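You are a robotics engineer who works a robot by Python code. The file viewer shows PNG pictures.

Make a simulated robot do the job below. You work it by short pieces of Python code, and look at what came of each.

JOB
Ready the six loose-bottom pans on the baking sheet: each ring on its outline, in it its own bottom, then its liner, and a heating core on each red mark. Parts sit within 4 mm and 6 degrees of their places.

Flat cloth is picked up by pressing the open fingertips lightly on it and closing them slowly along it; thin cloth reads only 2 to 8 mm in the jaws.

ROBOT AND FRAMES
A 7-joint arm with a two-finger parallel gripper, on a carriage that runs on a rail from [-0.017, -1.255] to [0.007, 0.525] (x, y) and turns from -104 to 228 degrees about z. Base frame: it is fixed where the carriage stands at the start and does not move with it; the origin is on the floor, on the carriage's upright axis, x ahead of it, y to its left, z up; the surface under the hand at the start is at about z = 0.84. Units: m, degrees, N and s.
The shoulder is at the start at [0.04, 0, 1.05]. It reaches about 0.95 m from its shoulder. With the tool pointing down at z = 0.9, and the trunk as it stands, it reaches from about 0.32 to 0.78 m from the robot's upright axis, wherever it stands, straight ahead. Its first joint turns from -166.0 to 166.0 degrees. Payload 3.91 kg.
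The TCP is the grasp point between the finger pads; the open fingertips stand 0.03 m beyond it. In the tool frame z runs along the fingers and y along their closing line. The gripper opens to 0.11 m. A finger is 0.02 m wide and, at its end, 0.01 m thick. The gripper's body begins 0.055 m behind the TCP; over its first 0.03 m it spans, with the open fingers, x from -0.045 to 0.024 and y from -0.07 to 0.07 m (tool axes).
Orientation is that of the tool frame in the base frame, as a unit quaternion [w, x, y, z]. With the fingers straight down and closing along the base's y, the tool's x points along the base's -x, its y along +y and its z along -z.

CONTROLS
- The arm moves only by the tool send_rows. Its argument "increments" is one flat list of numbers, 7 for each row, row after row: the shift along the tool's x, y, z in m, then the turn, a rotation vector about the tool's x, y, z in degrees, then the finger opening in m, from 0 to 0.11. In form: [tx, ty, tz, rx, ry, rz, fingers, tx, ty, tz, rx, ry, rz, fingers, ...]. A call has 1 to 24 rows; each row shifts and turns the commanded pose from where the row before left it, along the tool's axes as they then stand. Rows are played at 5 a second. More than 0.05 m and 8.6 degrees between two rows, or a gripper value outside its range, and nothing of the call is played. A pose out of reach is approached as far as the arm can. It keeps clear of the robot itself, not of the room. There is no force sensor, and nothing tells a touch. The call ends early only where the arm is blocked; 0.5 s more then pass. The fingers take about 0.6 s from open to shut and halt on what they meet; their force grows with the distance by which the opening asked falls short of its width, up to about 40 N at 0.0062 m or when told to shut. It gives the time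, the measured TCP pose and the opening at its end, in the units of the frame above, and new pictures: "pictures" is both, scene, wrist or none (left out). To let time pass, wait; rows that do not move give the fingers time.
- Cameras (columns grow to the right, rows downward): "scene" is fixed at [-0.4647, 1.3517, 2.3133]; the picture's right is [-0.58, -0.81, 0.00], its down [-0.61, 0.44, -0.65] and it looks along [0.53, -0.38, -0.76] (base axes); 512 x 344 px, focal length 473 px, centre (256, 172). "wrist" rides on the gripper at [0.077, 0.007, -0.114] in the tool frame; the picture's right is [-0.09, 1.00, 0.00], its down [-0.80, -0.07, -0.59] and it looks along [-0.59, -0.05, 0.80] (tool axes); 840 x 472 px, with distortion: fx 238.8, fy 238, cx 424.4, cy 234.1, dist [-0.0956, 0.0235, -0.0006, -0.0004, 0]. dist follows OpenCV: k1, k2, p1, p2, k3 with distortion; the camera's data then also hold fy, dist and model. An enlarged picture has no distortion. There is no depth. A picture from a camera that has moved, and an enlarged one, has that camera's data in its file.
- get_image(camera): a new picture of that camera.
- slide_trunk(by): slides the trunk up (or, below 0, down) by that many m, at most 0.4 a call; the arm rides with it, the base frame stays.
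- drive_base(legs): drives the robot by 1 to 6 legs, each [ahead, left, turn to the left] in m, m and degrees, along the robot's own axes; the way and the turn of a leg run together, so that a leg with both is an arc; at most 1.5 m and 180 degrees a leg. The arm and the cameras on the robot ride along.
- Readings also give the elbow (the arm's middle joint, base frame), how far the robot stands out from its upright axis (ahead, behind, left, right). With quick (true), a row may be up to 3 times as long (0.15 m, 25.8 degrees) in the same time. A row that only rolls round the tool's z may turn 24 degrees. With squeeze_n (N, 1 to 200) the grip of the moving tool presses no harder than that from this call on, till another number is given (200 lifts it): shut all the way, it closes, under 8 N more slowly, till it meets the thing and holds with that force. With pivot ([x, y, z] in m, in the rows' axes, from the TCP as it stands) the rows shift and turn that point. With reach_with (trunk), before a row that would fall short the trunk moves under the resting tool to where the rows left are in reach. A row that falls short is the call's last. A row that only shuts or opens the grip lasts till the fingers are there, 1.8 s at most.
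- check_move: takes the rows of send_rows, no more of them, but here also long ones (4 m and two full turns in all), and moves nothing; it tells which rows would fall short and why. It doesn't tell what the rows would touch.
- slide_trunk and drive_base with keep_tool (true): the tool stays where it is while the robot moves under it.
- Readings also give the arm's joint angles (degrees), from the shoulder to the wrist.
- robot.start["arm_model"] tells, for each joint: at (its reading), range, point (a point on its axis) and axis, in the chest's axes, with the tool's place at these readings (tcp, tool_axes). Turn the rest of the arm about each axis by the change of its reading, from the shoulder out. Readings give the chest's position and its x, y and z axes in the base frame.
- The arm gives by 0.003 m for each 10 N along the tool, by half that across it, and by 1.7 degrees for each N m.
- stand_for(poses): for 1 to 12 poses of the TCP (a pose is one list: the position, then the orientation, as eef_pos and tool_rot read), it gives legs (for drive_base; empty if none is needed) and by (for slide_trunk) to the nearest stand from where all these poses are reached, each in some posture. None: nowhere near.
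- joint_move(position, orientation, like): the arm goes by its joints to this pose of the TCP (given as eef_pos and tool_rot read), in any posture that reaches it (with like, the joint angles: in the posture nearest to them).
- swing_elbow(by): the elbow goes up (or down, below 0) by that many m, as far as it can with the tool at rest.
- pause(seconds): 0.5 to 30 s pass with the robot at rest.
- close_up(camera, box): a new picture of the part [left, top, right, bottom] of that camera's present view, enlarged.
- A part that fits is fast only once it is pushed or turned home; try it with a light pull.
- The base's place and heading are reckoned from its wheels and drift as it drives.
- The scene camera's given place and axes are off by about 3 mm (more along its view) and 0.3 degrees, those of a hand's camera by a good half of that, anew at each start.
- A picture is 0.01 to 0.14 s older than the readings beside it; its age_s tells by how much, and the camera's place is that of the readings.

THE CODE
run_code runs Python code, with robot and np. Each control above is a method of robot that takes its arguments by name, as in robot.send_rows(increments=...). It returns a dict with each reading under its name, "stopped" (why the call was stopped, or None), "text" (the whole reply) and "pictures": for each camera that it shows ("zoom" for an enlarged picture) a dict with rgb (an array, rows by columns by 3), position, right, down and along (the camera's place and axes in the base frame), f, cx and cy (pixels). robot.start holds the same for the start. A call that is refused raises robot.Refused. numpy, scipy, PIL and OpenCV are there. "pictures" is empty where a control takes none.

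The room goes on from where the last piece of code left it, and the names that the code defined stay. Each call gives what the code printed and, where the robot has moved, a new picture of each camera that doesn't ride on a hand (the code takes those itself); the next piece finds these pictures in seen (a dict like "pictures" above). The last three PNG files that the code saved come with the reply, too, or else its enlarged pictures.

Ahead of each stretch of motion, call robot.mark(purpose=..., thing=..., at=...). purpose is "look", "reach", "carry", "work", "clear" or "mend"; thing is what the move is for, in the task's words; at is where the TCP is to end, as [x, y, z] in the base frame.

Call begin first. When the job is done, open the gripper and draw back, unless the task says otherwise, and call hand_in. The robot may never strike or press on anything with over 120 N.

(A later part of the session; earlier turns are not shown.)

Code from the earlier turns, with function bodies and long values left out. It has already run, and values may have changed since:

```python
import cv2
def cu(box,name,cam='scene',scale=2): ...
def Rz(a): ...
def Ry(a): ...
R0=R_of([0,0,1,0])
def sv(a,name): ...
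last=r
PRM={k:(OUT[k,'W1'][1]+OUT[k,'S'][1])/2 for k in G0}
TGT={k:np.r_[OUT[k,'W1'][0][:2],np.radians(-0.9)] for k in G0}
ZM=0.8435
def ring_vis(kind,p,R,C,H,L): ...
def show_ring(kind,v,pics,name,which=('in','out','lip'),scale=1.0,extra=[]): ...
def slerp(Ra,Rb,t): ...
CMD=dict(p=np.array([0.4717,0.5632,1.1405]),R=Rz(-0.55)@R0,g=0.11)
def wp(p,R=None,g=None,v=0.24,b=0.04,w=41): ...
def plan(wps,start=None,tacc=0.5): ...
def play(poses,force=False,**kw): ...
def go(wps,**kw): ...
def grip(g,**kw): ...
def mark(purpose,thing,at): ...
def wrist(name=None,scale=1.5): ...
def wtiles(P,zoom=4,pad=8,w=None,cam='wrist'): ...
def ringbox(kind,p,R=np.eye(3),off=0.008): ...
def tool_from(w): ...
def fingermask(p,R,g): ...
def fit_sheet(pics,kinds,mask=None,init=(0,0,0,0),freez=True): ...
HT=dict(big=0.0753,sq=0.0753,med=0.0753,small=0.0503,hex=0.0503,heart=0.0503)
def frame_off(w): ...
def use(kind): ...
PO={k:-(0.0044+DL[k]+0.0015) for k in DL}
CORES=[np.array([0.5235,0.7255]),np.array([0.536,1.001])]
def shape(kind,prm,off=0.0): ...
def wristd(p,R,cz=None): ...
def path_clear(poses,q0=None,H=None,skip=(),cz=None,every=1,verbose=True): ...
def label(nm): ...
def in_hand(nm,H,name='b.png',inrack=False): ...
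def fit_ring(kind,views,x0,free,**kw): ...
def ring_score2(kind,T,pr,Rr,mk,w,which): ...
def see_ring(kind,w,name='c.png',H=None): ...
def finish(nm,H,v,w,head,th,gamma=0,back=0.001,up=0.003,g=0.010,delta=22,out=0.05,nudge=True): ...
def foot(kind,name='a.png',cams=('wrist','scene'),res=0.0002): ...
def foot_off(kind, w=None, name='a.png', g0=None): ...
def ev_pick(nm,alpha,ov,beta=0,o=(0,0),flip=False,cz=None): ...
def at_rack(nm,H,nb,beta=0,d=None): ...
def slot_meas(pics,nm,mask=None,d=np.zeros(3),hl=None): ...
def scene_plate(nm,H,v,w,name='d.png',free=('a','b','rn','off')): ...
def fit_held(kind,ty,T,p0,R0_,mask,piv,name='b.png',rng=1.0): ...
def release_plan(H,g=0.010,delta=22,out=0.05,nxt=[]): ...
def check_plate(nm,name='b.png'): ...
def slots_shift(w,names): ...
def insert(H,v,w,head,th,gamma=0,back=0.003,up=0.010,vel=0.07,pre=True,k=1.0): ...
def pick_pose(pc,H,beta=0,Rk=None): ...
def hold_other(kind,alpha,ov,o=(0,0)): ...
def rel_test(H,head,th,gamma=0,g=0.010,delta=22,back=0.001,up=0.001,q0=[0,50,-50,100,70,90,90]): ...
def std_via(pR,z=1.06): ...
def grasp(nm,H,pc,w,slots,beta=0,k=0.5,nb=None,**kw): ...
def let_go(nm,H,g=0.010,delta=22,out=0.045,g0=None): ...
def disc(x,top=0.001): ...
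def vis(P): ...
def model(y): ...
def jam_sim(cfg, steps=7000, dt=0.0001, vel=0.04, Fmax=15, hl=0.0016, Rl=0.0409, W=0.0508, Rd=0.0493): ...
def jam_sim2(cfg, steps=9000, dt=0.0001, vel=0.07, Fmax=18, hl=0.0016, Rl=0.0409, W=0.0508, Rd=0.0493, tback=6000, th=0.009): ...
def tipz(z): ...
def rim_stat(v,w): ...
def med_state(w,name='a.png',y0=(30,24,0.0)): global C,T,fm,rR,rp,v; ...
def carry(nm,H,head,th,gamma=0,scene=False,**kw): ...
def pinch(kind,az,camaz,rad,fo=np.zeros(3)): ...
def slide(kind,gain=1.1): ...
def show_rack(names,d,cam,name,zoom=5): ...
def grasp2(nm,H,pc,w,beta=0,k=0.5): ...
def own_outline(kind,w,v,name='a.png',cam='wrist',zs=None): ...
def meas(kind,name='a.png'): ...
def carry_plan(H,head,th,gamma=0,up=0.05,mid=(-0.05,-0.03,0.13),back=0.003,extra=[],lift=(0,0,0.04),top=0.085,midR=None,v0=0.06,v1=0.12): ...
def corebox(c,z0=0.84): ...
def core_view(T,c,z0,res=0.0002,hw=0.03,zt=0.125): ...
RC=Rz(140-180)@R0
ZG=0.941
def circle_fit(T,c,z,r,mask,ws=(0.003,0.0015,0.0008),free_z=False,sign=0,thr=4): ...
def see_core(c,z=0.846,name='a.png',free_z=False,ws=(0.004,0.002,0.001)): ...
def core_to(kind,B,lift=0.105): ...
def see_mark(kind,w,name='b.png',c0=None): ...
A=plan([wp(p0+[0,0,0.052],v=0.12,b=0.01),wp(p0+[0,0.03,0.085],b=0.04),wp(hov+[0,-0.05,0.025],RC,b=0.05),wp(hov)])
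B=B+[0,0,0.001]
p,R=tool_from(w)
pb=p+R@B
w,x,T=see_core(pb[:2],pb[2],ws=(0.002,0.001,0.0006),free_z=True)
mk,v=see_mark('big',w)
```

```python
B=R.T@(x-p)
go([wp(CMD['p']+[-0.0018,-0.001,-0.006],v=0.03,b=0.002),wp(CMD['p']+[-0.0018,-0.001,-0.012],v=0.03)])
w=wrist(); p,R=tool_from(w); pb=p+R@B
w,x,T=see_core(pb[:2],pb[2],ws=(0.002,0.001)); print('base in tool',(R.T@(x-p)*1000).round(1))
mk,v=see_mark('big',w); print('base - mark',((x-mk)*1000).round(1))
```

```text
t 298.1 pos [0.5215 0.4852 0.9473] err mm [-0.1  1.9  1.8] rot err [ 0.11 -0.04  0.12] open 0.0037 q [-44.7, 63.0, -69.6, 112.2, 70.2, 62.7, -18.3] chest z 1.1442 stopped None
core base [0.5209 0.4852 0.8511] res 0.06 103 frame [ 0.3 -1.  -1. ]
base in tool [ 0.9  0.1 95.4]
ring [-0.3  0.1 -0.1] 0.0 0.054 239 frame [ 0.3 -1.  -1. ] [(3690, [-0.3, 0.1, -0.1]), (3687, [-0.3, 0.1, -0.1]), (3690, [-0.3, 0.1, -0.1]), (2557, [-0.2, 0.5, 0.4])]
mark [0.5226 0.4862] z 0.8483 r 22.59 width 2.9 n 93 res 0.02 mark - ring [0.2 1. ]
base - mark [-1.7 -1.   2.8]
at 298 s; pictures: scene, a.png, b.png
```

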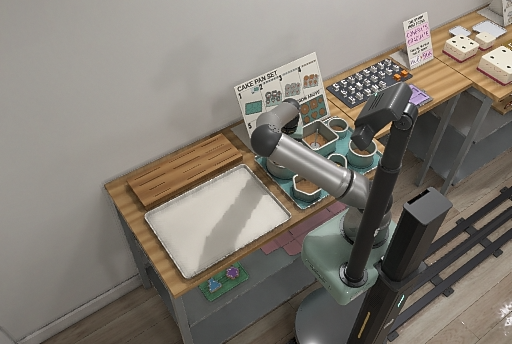

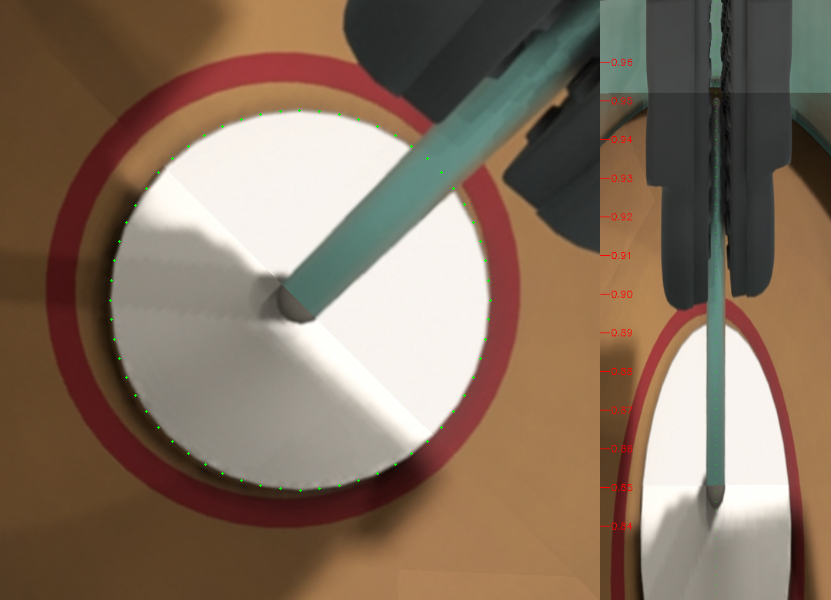

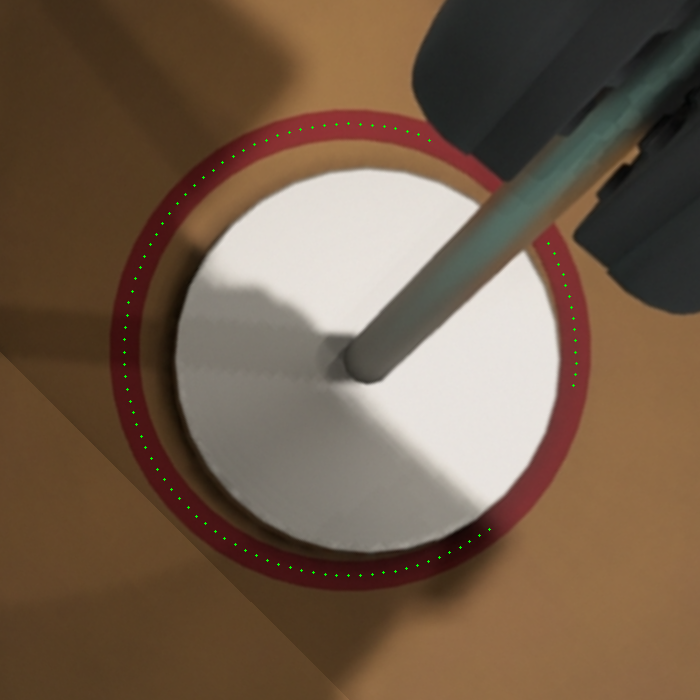

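```python
play([(CMD['p']+[0.0009,0.0004,-0.001],CMD['R'],0.0)])
mark('clear','heating core',CMD['p']+[0,0,0.06]); grip(0.026)
w,x,T=see_core(x[:2]+[0.0009,0.0004],0.8502,ws=(0.003,0.002,0.001)); mk,v=see_mark('big',w); print('base - mark',((x-mk)*1000).round(1))
CORES.append(x[:2].copy())
```

```text
t 298.7 pos [0.5226 0.4861 0.9459] err mm [0.1 2.4 1.4] rot err [0.   0.   0.12] open 0.0037 q [-44.6, 63.1, -69.6, 111.9, 70.0, 62.9, -18.1] chest z 1.1441 stopped None
t 299.3 pos [0.5226 0.4851 0.944 ] err mm [ 0.1  1.4 -0.5] rot err [0.   0.   0.12] open 0.0262 q [-44.5, 63.2, -69.4, 111.9, 70.2, 62.7, -18.2] chest z 1.144 stopped None
core base [0.5214 0.4851 0.8502] res 0.04 104 frame [ 0.6 -0.8  0.5]
ring [-0.8  0.6 -0.4] 0.0 0.055 241 frame [ 0.6 -0.8  0.5] [(3857, [-0.8, 0.6, -0.4]), (3857, [-0.8, 0.6, -0.4]), (3857, [-0.8, 0.6, -0.4]), (3857, [-0.8, 0.6, -0.4])]
mark [0.5221 0.4866] z 0.848 r 22.6 width 2.9 n 92 res 0.02 mark - ring [0.3 1. ]
base - mark [-0.7 -1.5  2.2]
at 299 s; pictures: scene, a.png, b.png
```

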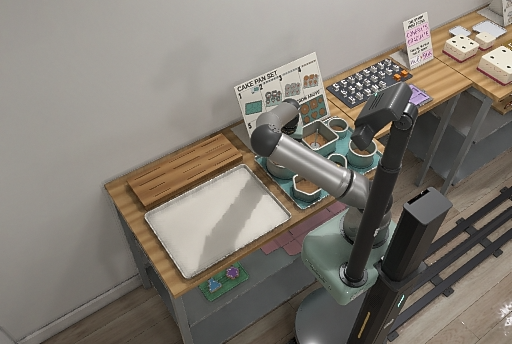

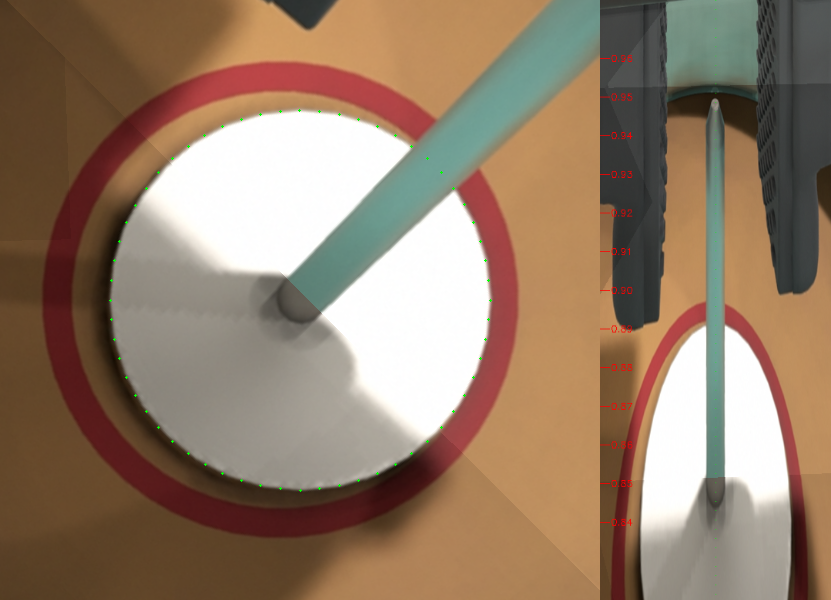

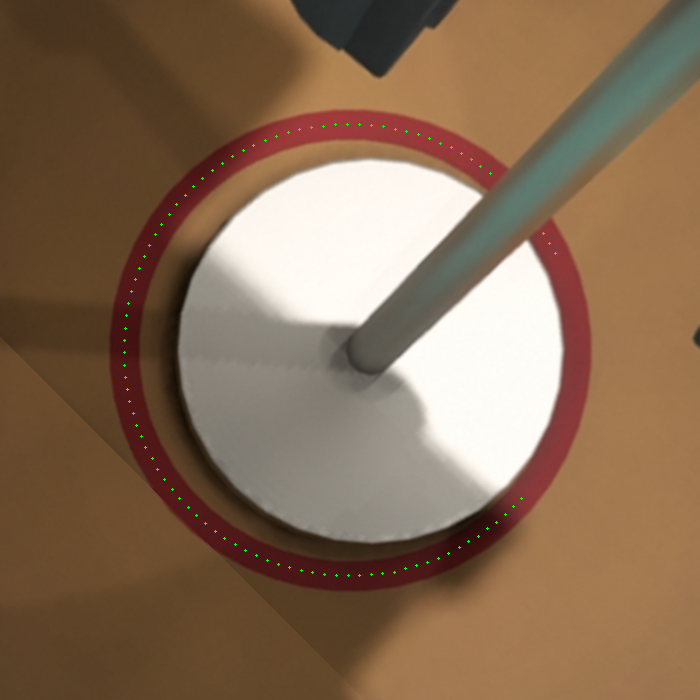

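```python
p0=CMD['p']; RE=Ry(-12)@Rz(-5)@R0; pe=np.array([0.365,0.385,1.17]); print(RE[:,2].round(2),wristd(pe,RE))
A=plan([wp(p0+[0,0,0.06],v=0.12,b=0.012),wp(p0+[-0.03,-0.015,0.14],slerp(RC,RE,0.3),g=0.08,b=0.05),wp(pe,RE)])
path_clear(A); mark('clear','heating core',pe); play(A)
w=wrist('a.png')
cu([245,105,395,215],'b.png','scene',1.6)
```

```text
[ 0.21  0.   -0.98] 0.3845935574400494
rows 11 ik err 0.0 q end [ -68.   31. -114.  129.   42.   62.  -63.] q min [ -68.   31. -114.  111.   42.   62.  -63.] max [-45.  63. -70. 129.  69.  67. -16.] max step 9.0
   [((12.6, 0), ('tip+', 'cores')), ((13.3, 0), ('fin+', 'cores')), ((13.4, 0), ('tip-', 'cores')), ((14.1, 0), ('fin-', 'cores')), ((50.1, 0), ('tip-', 'ring big')), ((52.2, 0), ('tip+', 'ring big')), ((83.4, 3), ('tip-', 'ring sq'))]
t 302.0 pos [0.3635 0.3885 1.1697] err mm [-1.5  3.5 -0.3] rot err [ 0.38 -0.08  0.09] open 0.0802 q [-68.5, 31.4, -114.9, 130.0, 43.1, 63.1, -63.6] chest z 1.1443 stopped None
at 302 s; pictures: scene, a.png, b.png
```

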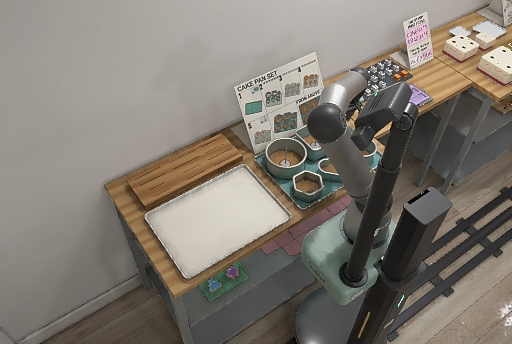

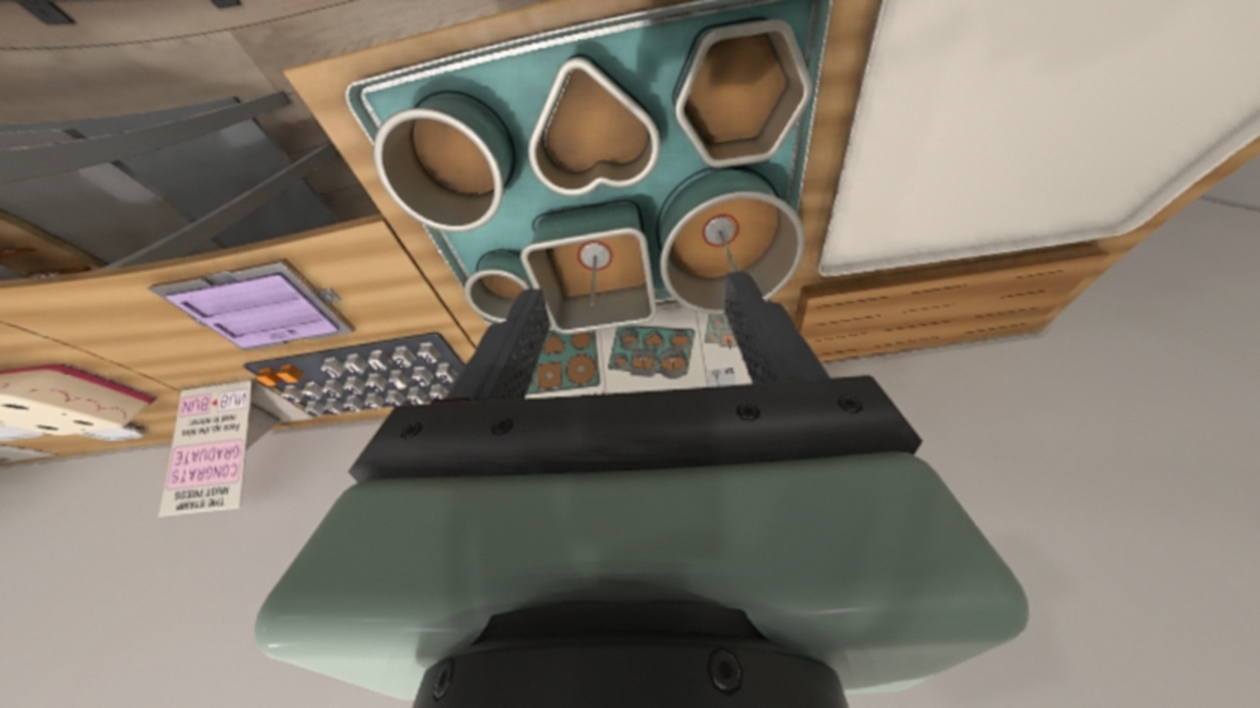

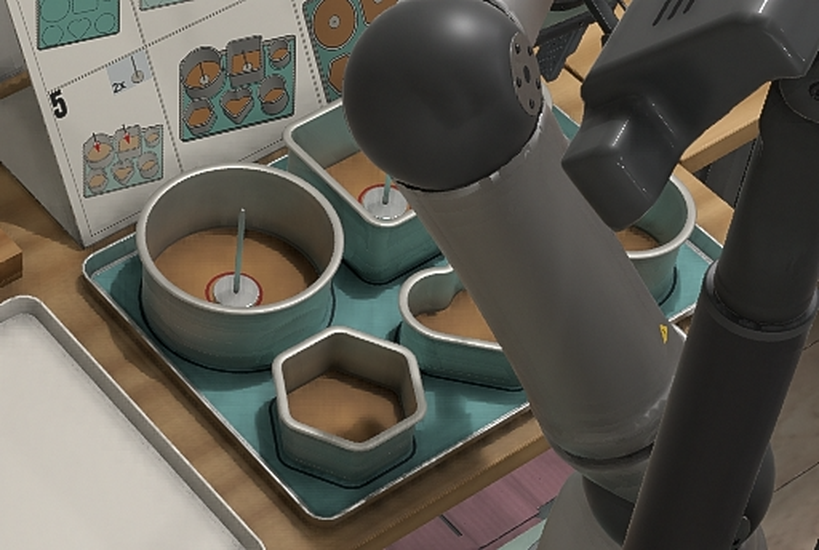

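```python
ks=['big','sq','small','hex','heart','med']; V={}; ims=[]
for k in ks:
    V[k]=see_ring(k,w,None)
fm=fingermask(*tool_from(w),last['opening'])
TSH=wtiles(np.vstack([ringbox(k,np.r_[TGT[k][:2],ZM]) for k in ks]),5,w=w); tg,zm=fit_sheet(TSH,ks,fm)
for k in ks:
    v=V[k]; print(k,'vs sheet',((v['p'][:2]-tg[k][:2])*1000).round(1),'z',round((v['z']-zm)*1000,1),'turn',round(np.degrees(v['rz']-tg[k][2]),1) if k in('sq','hex','heart') else '')
    own_outline(k,w,v,None)
    use(k); T=wtiles(ringbox(k,v['p'],v['R'],0.012),6,w=w); C=np.array(w['position']); P,N=shape(k,PRM[k],PO[k]); L=np.c_[P,np.full(len(P),0.0049)]@v['R'].T+v['p']; ok=ring_vis(k,v['p'],v['R'],C,HT[k],L)&fm(L,C)
    ims.append(cv2.resize(show_ring(k,v,T,None,('in','out'),extra=[(L[ok][::2],(0,255,0))])[0],(600,600)))
sv(np.vstack([np.hstack(ims[:3]),np.hstack(ims[3:])]),'a.png')
```

```text
ring [ 1.9  0.  -0.9] 0.0 0.095 276 frame [ 0.3 -1.4  0.2] [(3846, [1.9, 0.0, -0.9]), (3846, [1.9, 0.0, -0.9]), (3846, [1.9, 0.0, -0.9]), (3846, [1.9, 0.0, -0.9])]
ring [ 0.8 -1.   0.3] -0.08 0.14 262 frame [ 0.3 -1.4  0.2] [(4106, [0.4, -0.4, 0.9]), (4073, [0.8, -1.0, 0.3]), (4086, [0.5, -0.5, 0.8]), (4064, [0.9, -1.0, 0.2])]
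ring [ 3.2 -2.9 -3.1] 0.0 0.062 171 frame [ 0.3 -1.4  0.2] [(2978, [3.2, -2.9, -3.1]), (2977, [3.2, -2.9, -3.1]), (2977, [3.2, -2.9, -3.1]), (2977, [3.2, -2.9, -3.1])]
ring [ 2.3 -0.7 -1.8] -0.15 0.097 273 frame [ 0.3 -1.4  0.2] [(4362, [2.3, -0.7, -1.8]), (4362, [2.3, -0.7, -1.8]), (4361, [2.3, -0.7, -1.8]), (4361, [2.3, -0.7, -1.8])]
ring [ 0.9 -0.4 -1.1] -0.54 0.143 280 frame [ 0.3 -1.4  0.2] [(4072, [0.9, -0.4, -1.1]), (4073, [0.9, -0.4, -1.1]), (3812, [1.5, -1.0, -2.0]), (4072, [0.9, -0.4, -1.1])]
ring [ 1.1 -0.8  0.6] 0.0 0.057 314 frame [ 0.3 -1.4  0.2] [(4924, [1.1, -0.8, 0.6]), (4937, [1.1, -0.8, 0.6]), (4924, [1.1, -0.8, 0.6]), (4939, [1.1, -0.8, 0.6])]
sheet [ 1.03 -0.8   0.45] 0.14 med 0.1 [('big', 29), ('sq', 9), ('small', 15), ('hex', 21), ('heart', 8), ('med', 23)]
big vs sheet [2.5 1.1] z -1.4 turn 
big wrist ring - outline [1.8  1.15] n 64 res 0.11 az 129.0 267.0
sq vs sheet [-0.7  1. ] z -0.2 turn -0.2
sq wrist ring - outline [-0.56  1.03] n 49 res 0.04 az 94.0 224.0
small vs sheet [ 1.3 -2.5] z -3.5 turn 
small wrist ring - outline [-0.05 -1.31] n 46 res 0.08 az 131.0 221.0
hex vs sheet [ 1.4 -0.9] z -2.2 turn -0.3
hex wrist ring - outline [ 0.7  -1.16] n 54 res 0.03 az 172.0 277.0
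heart vs sheet [-0.2  1.6] z -1.5 turn -0.2
heart wrist ring - outline [-0.52  1.32] n 47 res 0.08 az 107.0 203.0
med vs sheet [-0.2  0.5] z 0.1 turn 
med wrist ring - outline [ 0.15 -0.07] n 72 res 0.1 az 47.0 189.0
at 302 s; pictures: a.png
```

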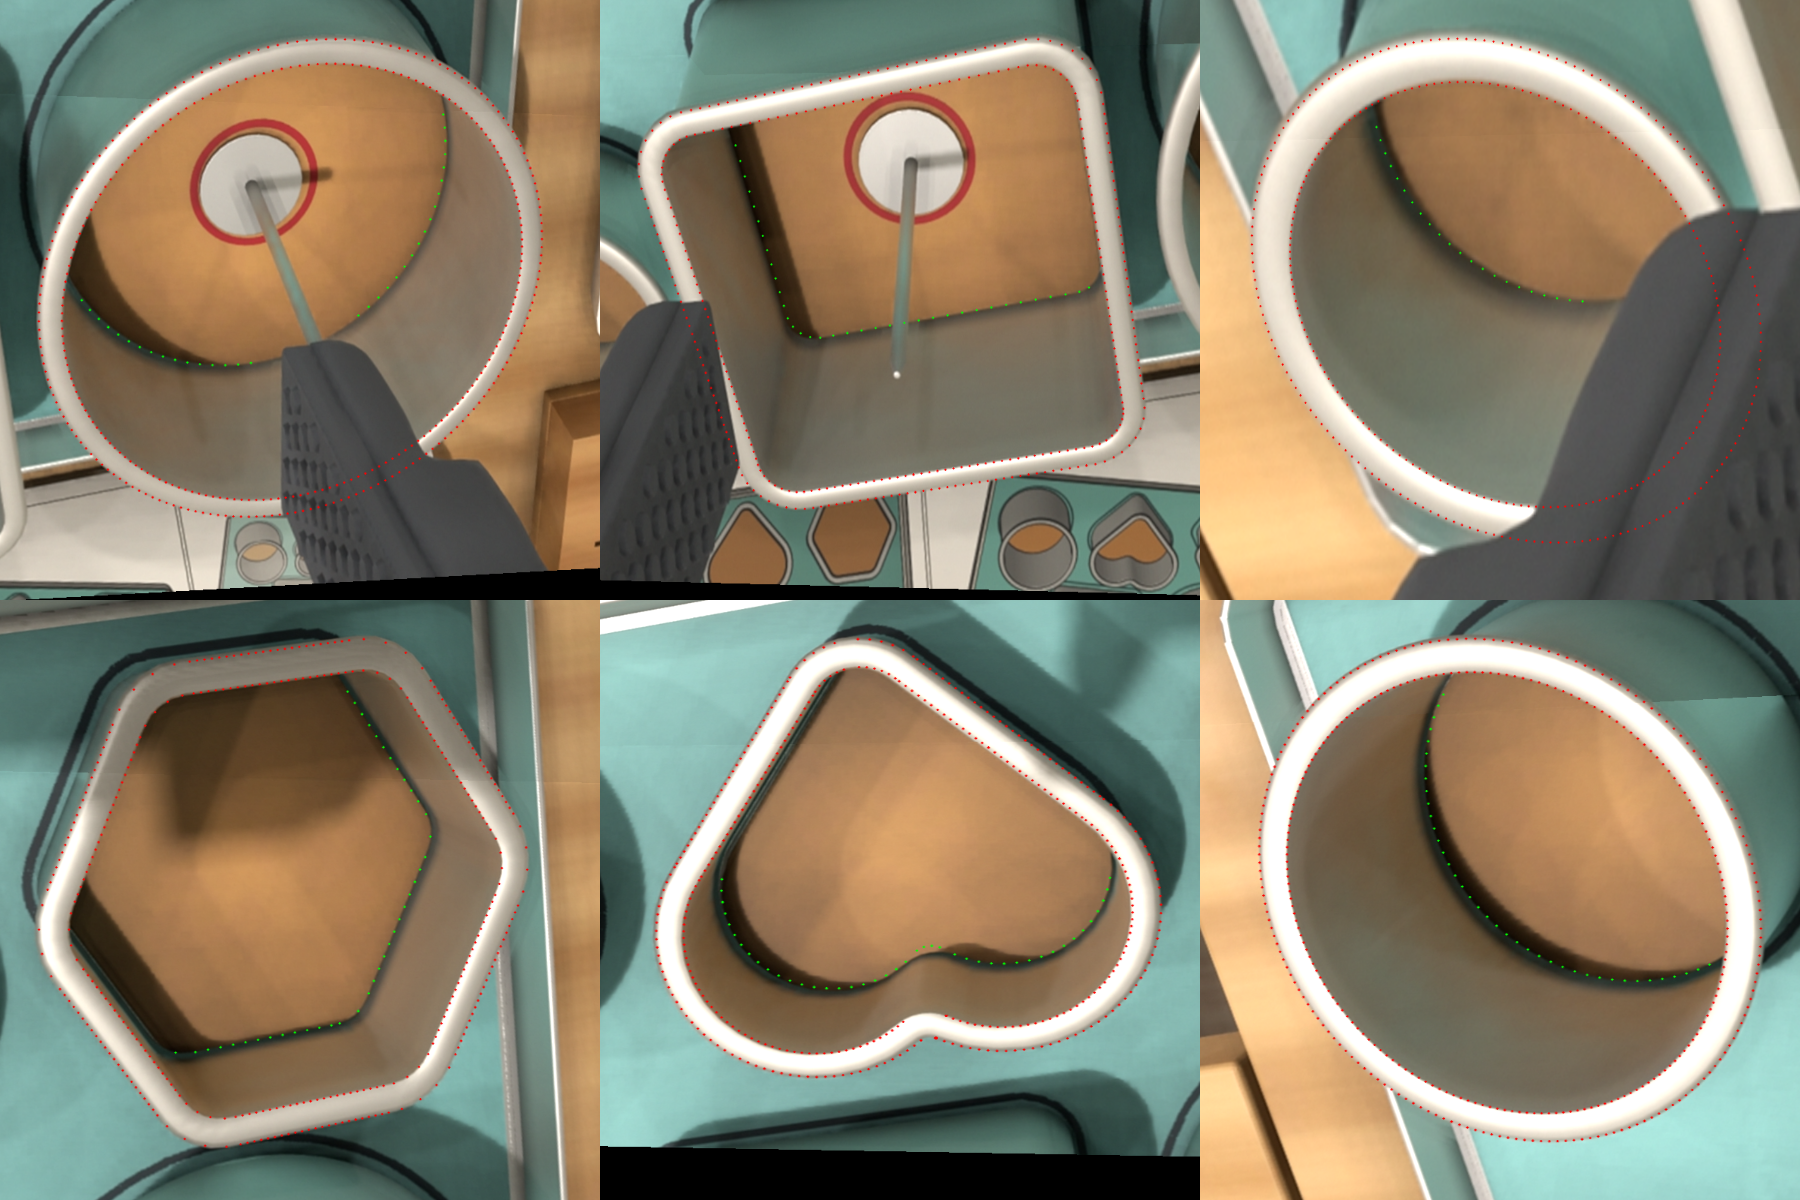

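```python
a=robot.start['pictures']['scene']['rgb']; b=robot.get_image(camera='scene')['pictures']['scene']['rgb']
df=np.abs(cv2.GaussianBlur(a.astype(np.float32),(0,0),0.8)-cv2.GaussianBlur(b.astype(np.float32),(0,0),0.8)).mean(-1)
im=np.vstack([np.hstack([a,b]),np.hstack([np.dstack([np.clip(df*4,0,255)]*3).astype(np.uint8),(a//2+b//2)])])
sv(cv2.resize(im,None,fx=1.7,fy=1.7,interpolation=cv2.INTER_CUBIC),'a.png')
```

```text
at 302 s; pictures: a.png
```

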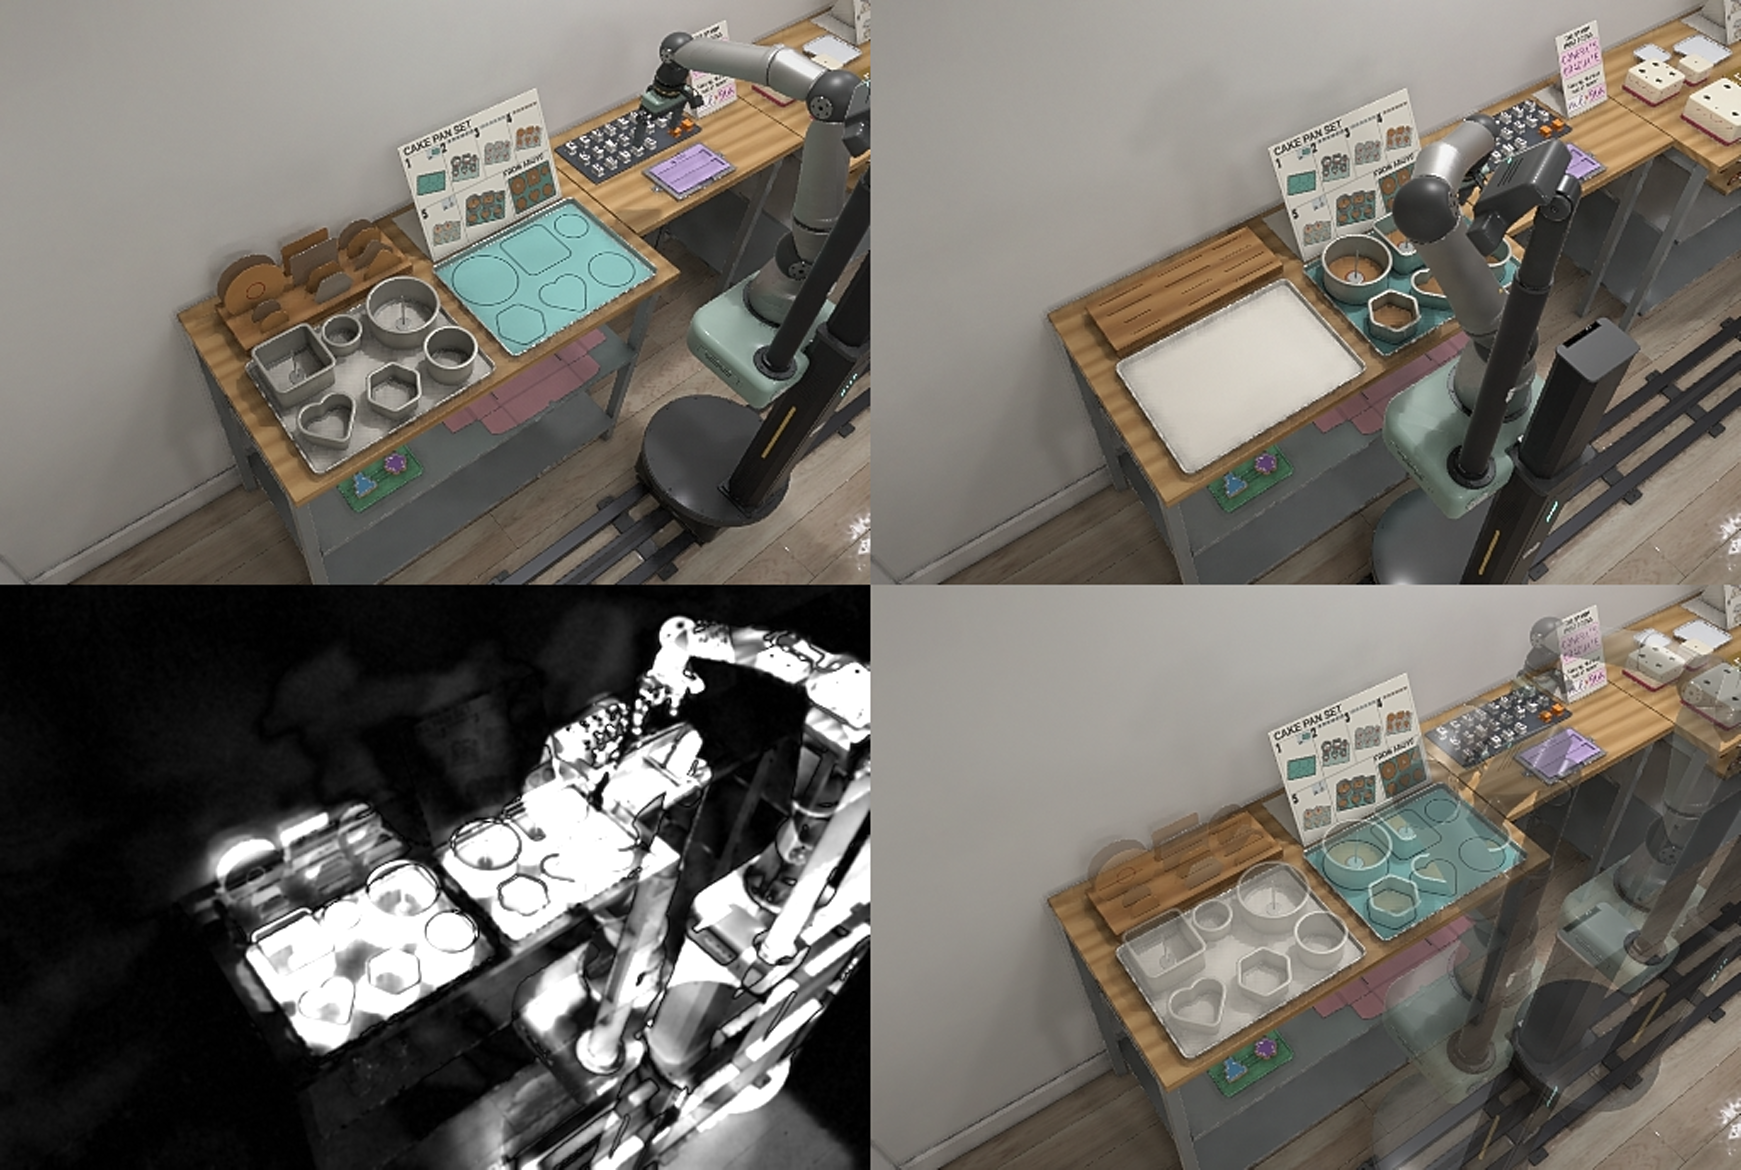

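Request:
hand_in()

```text
Handed in.
```

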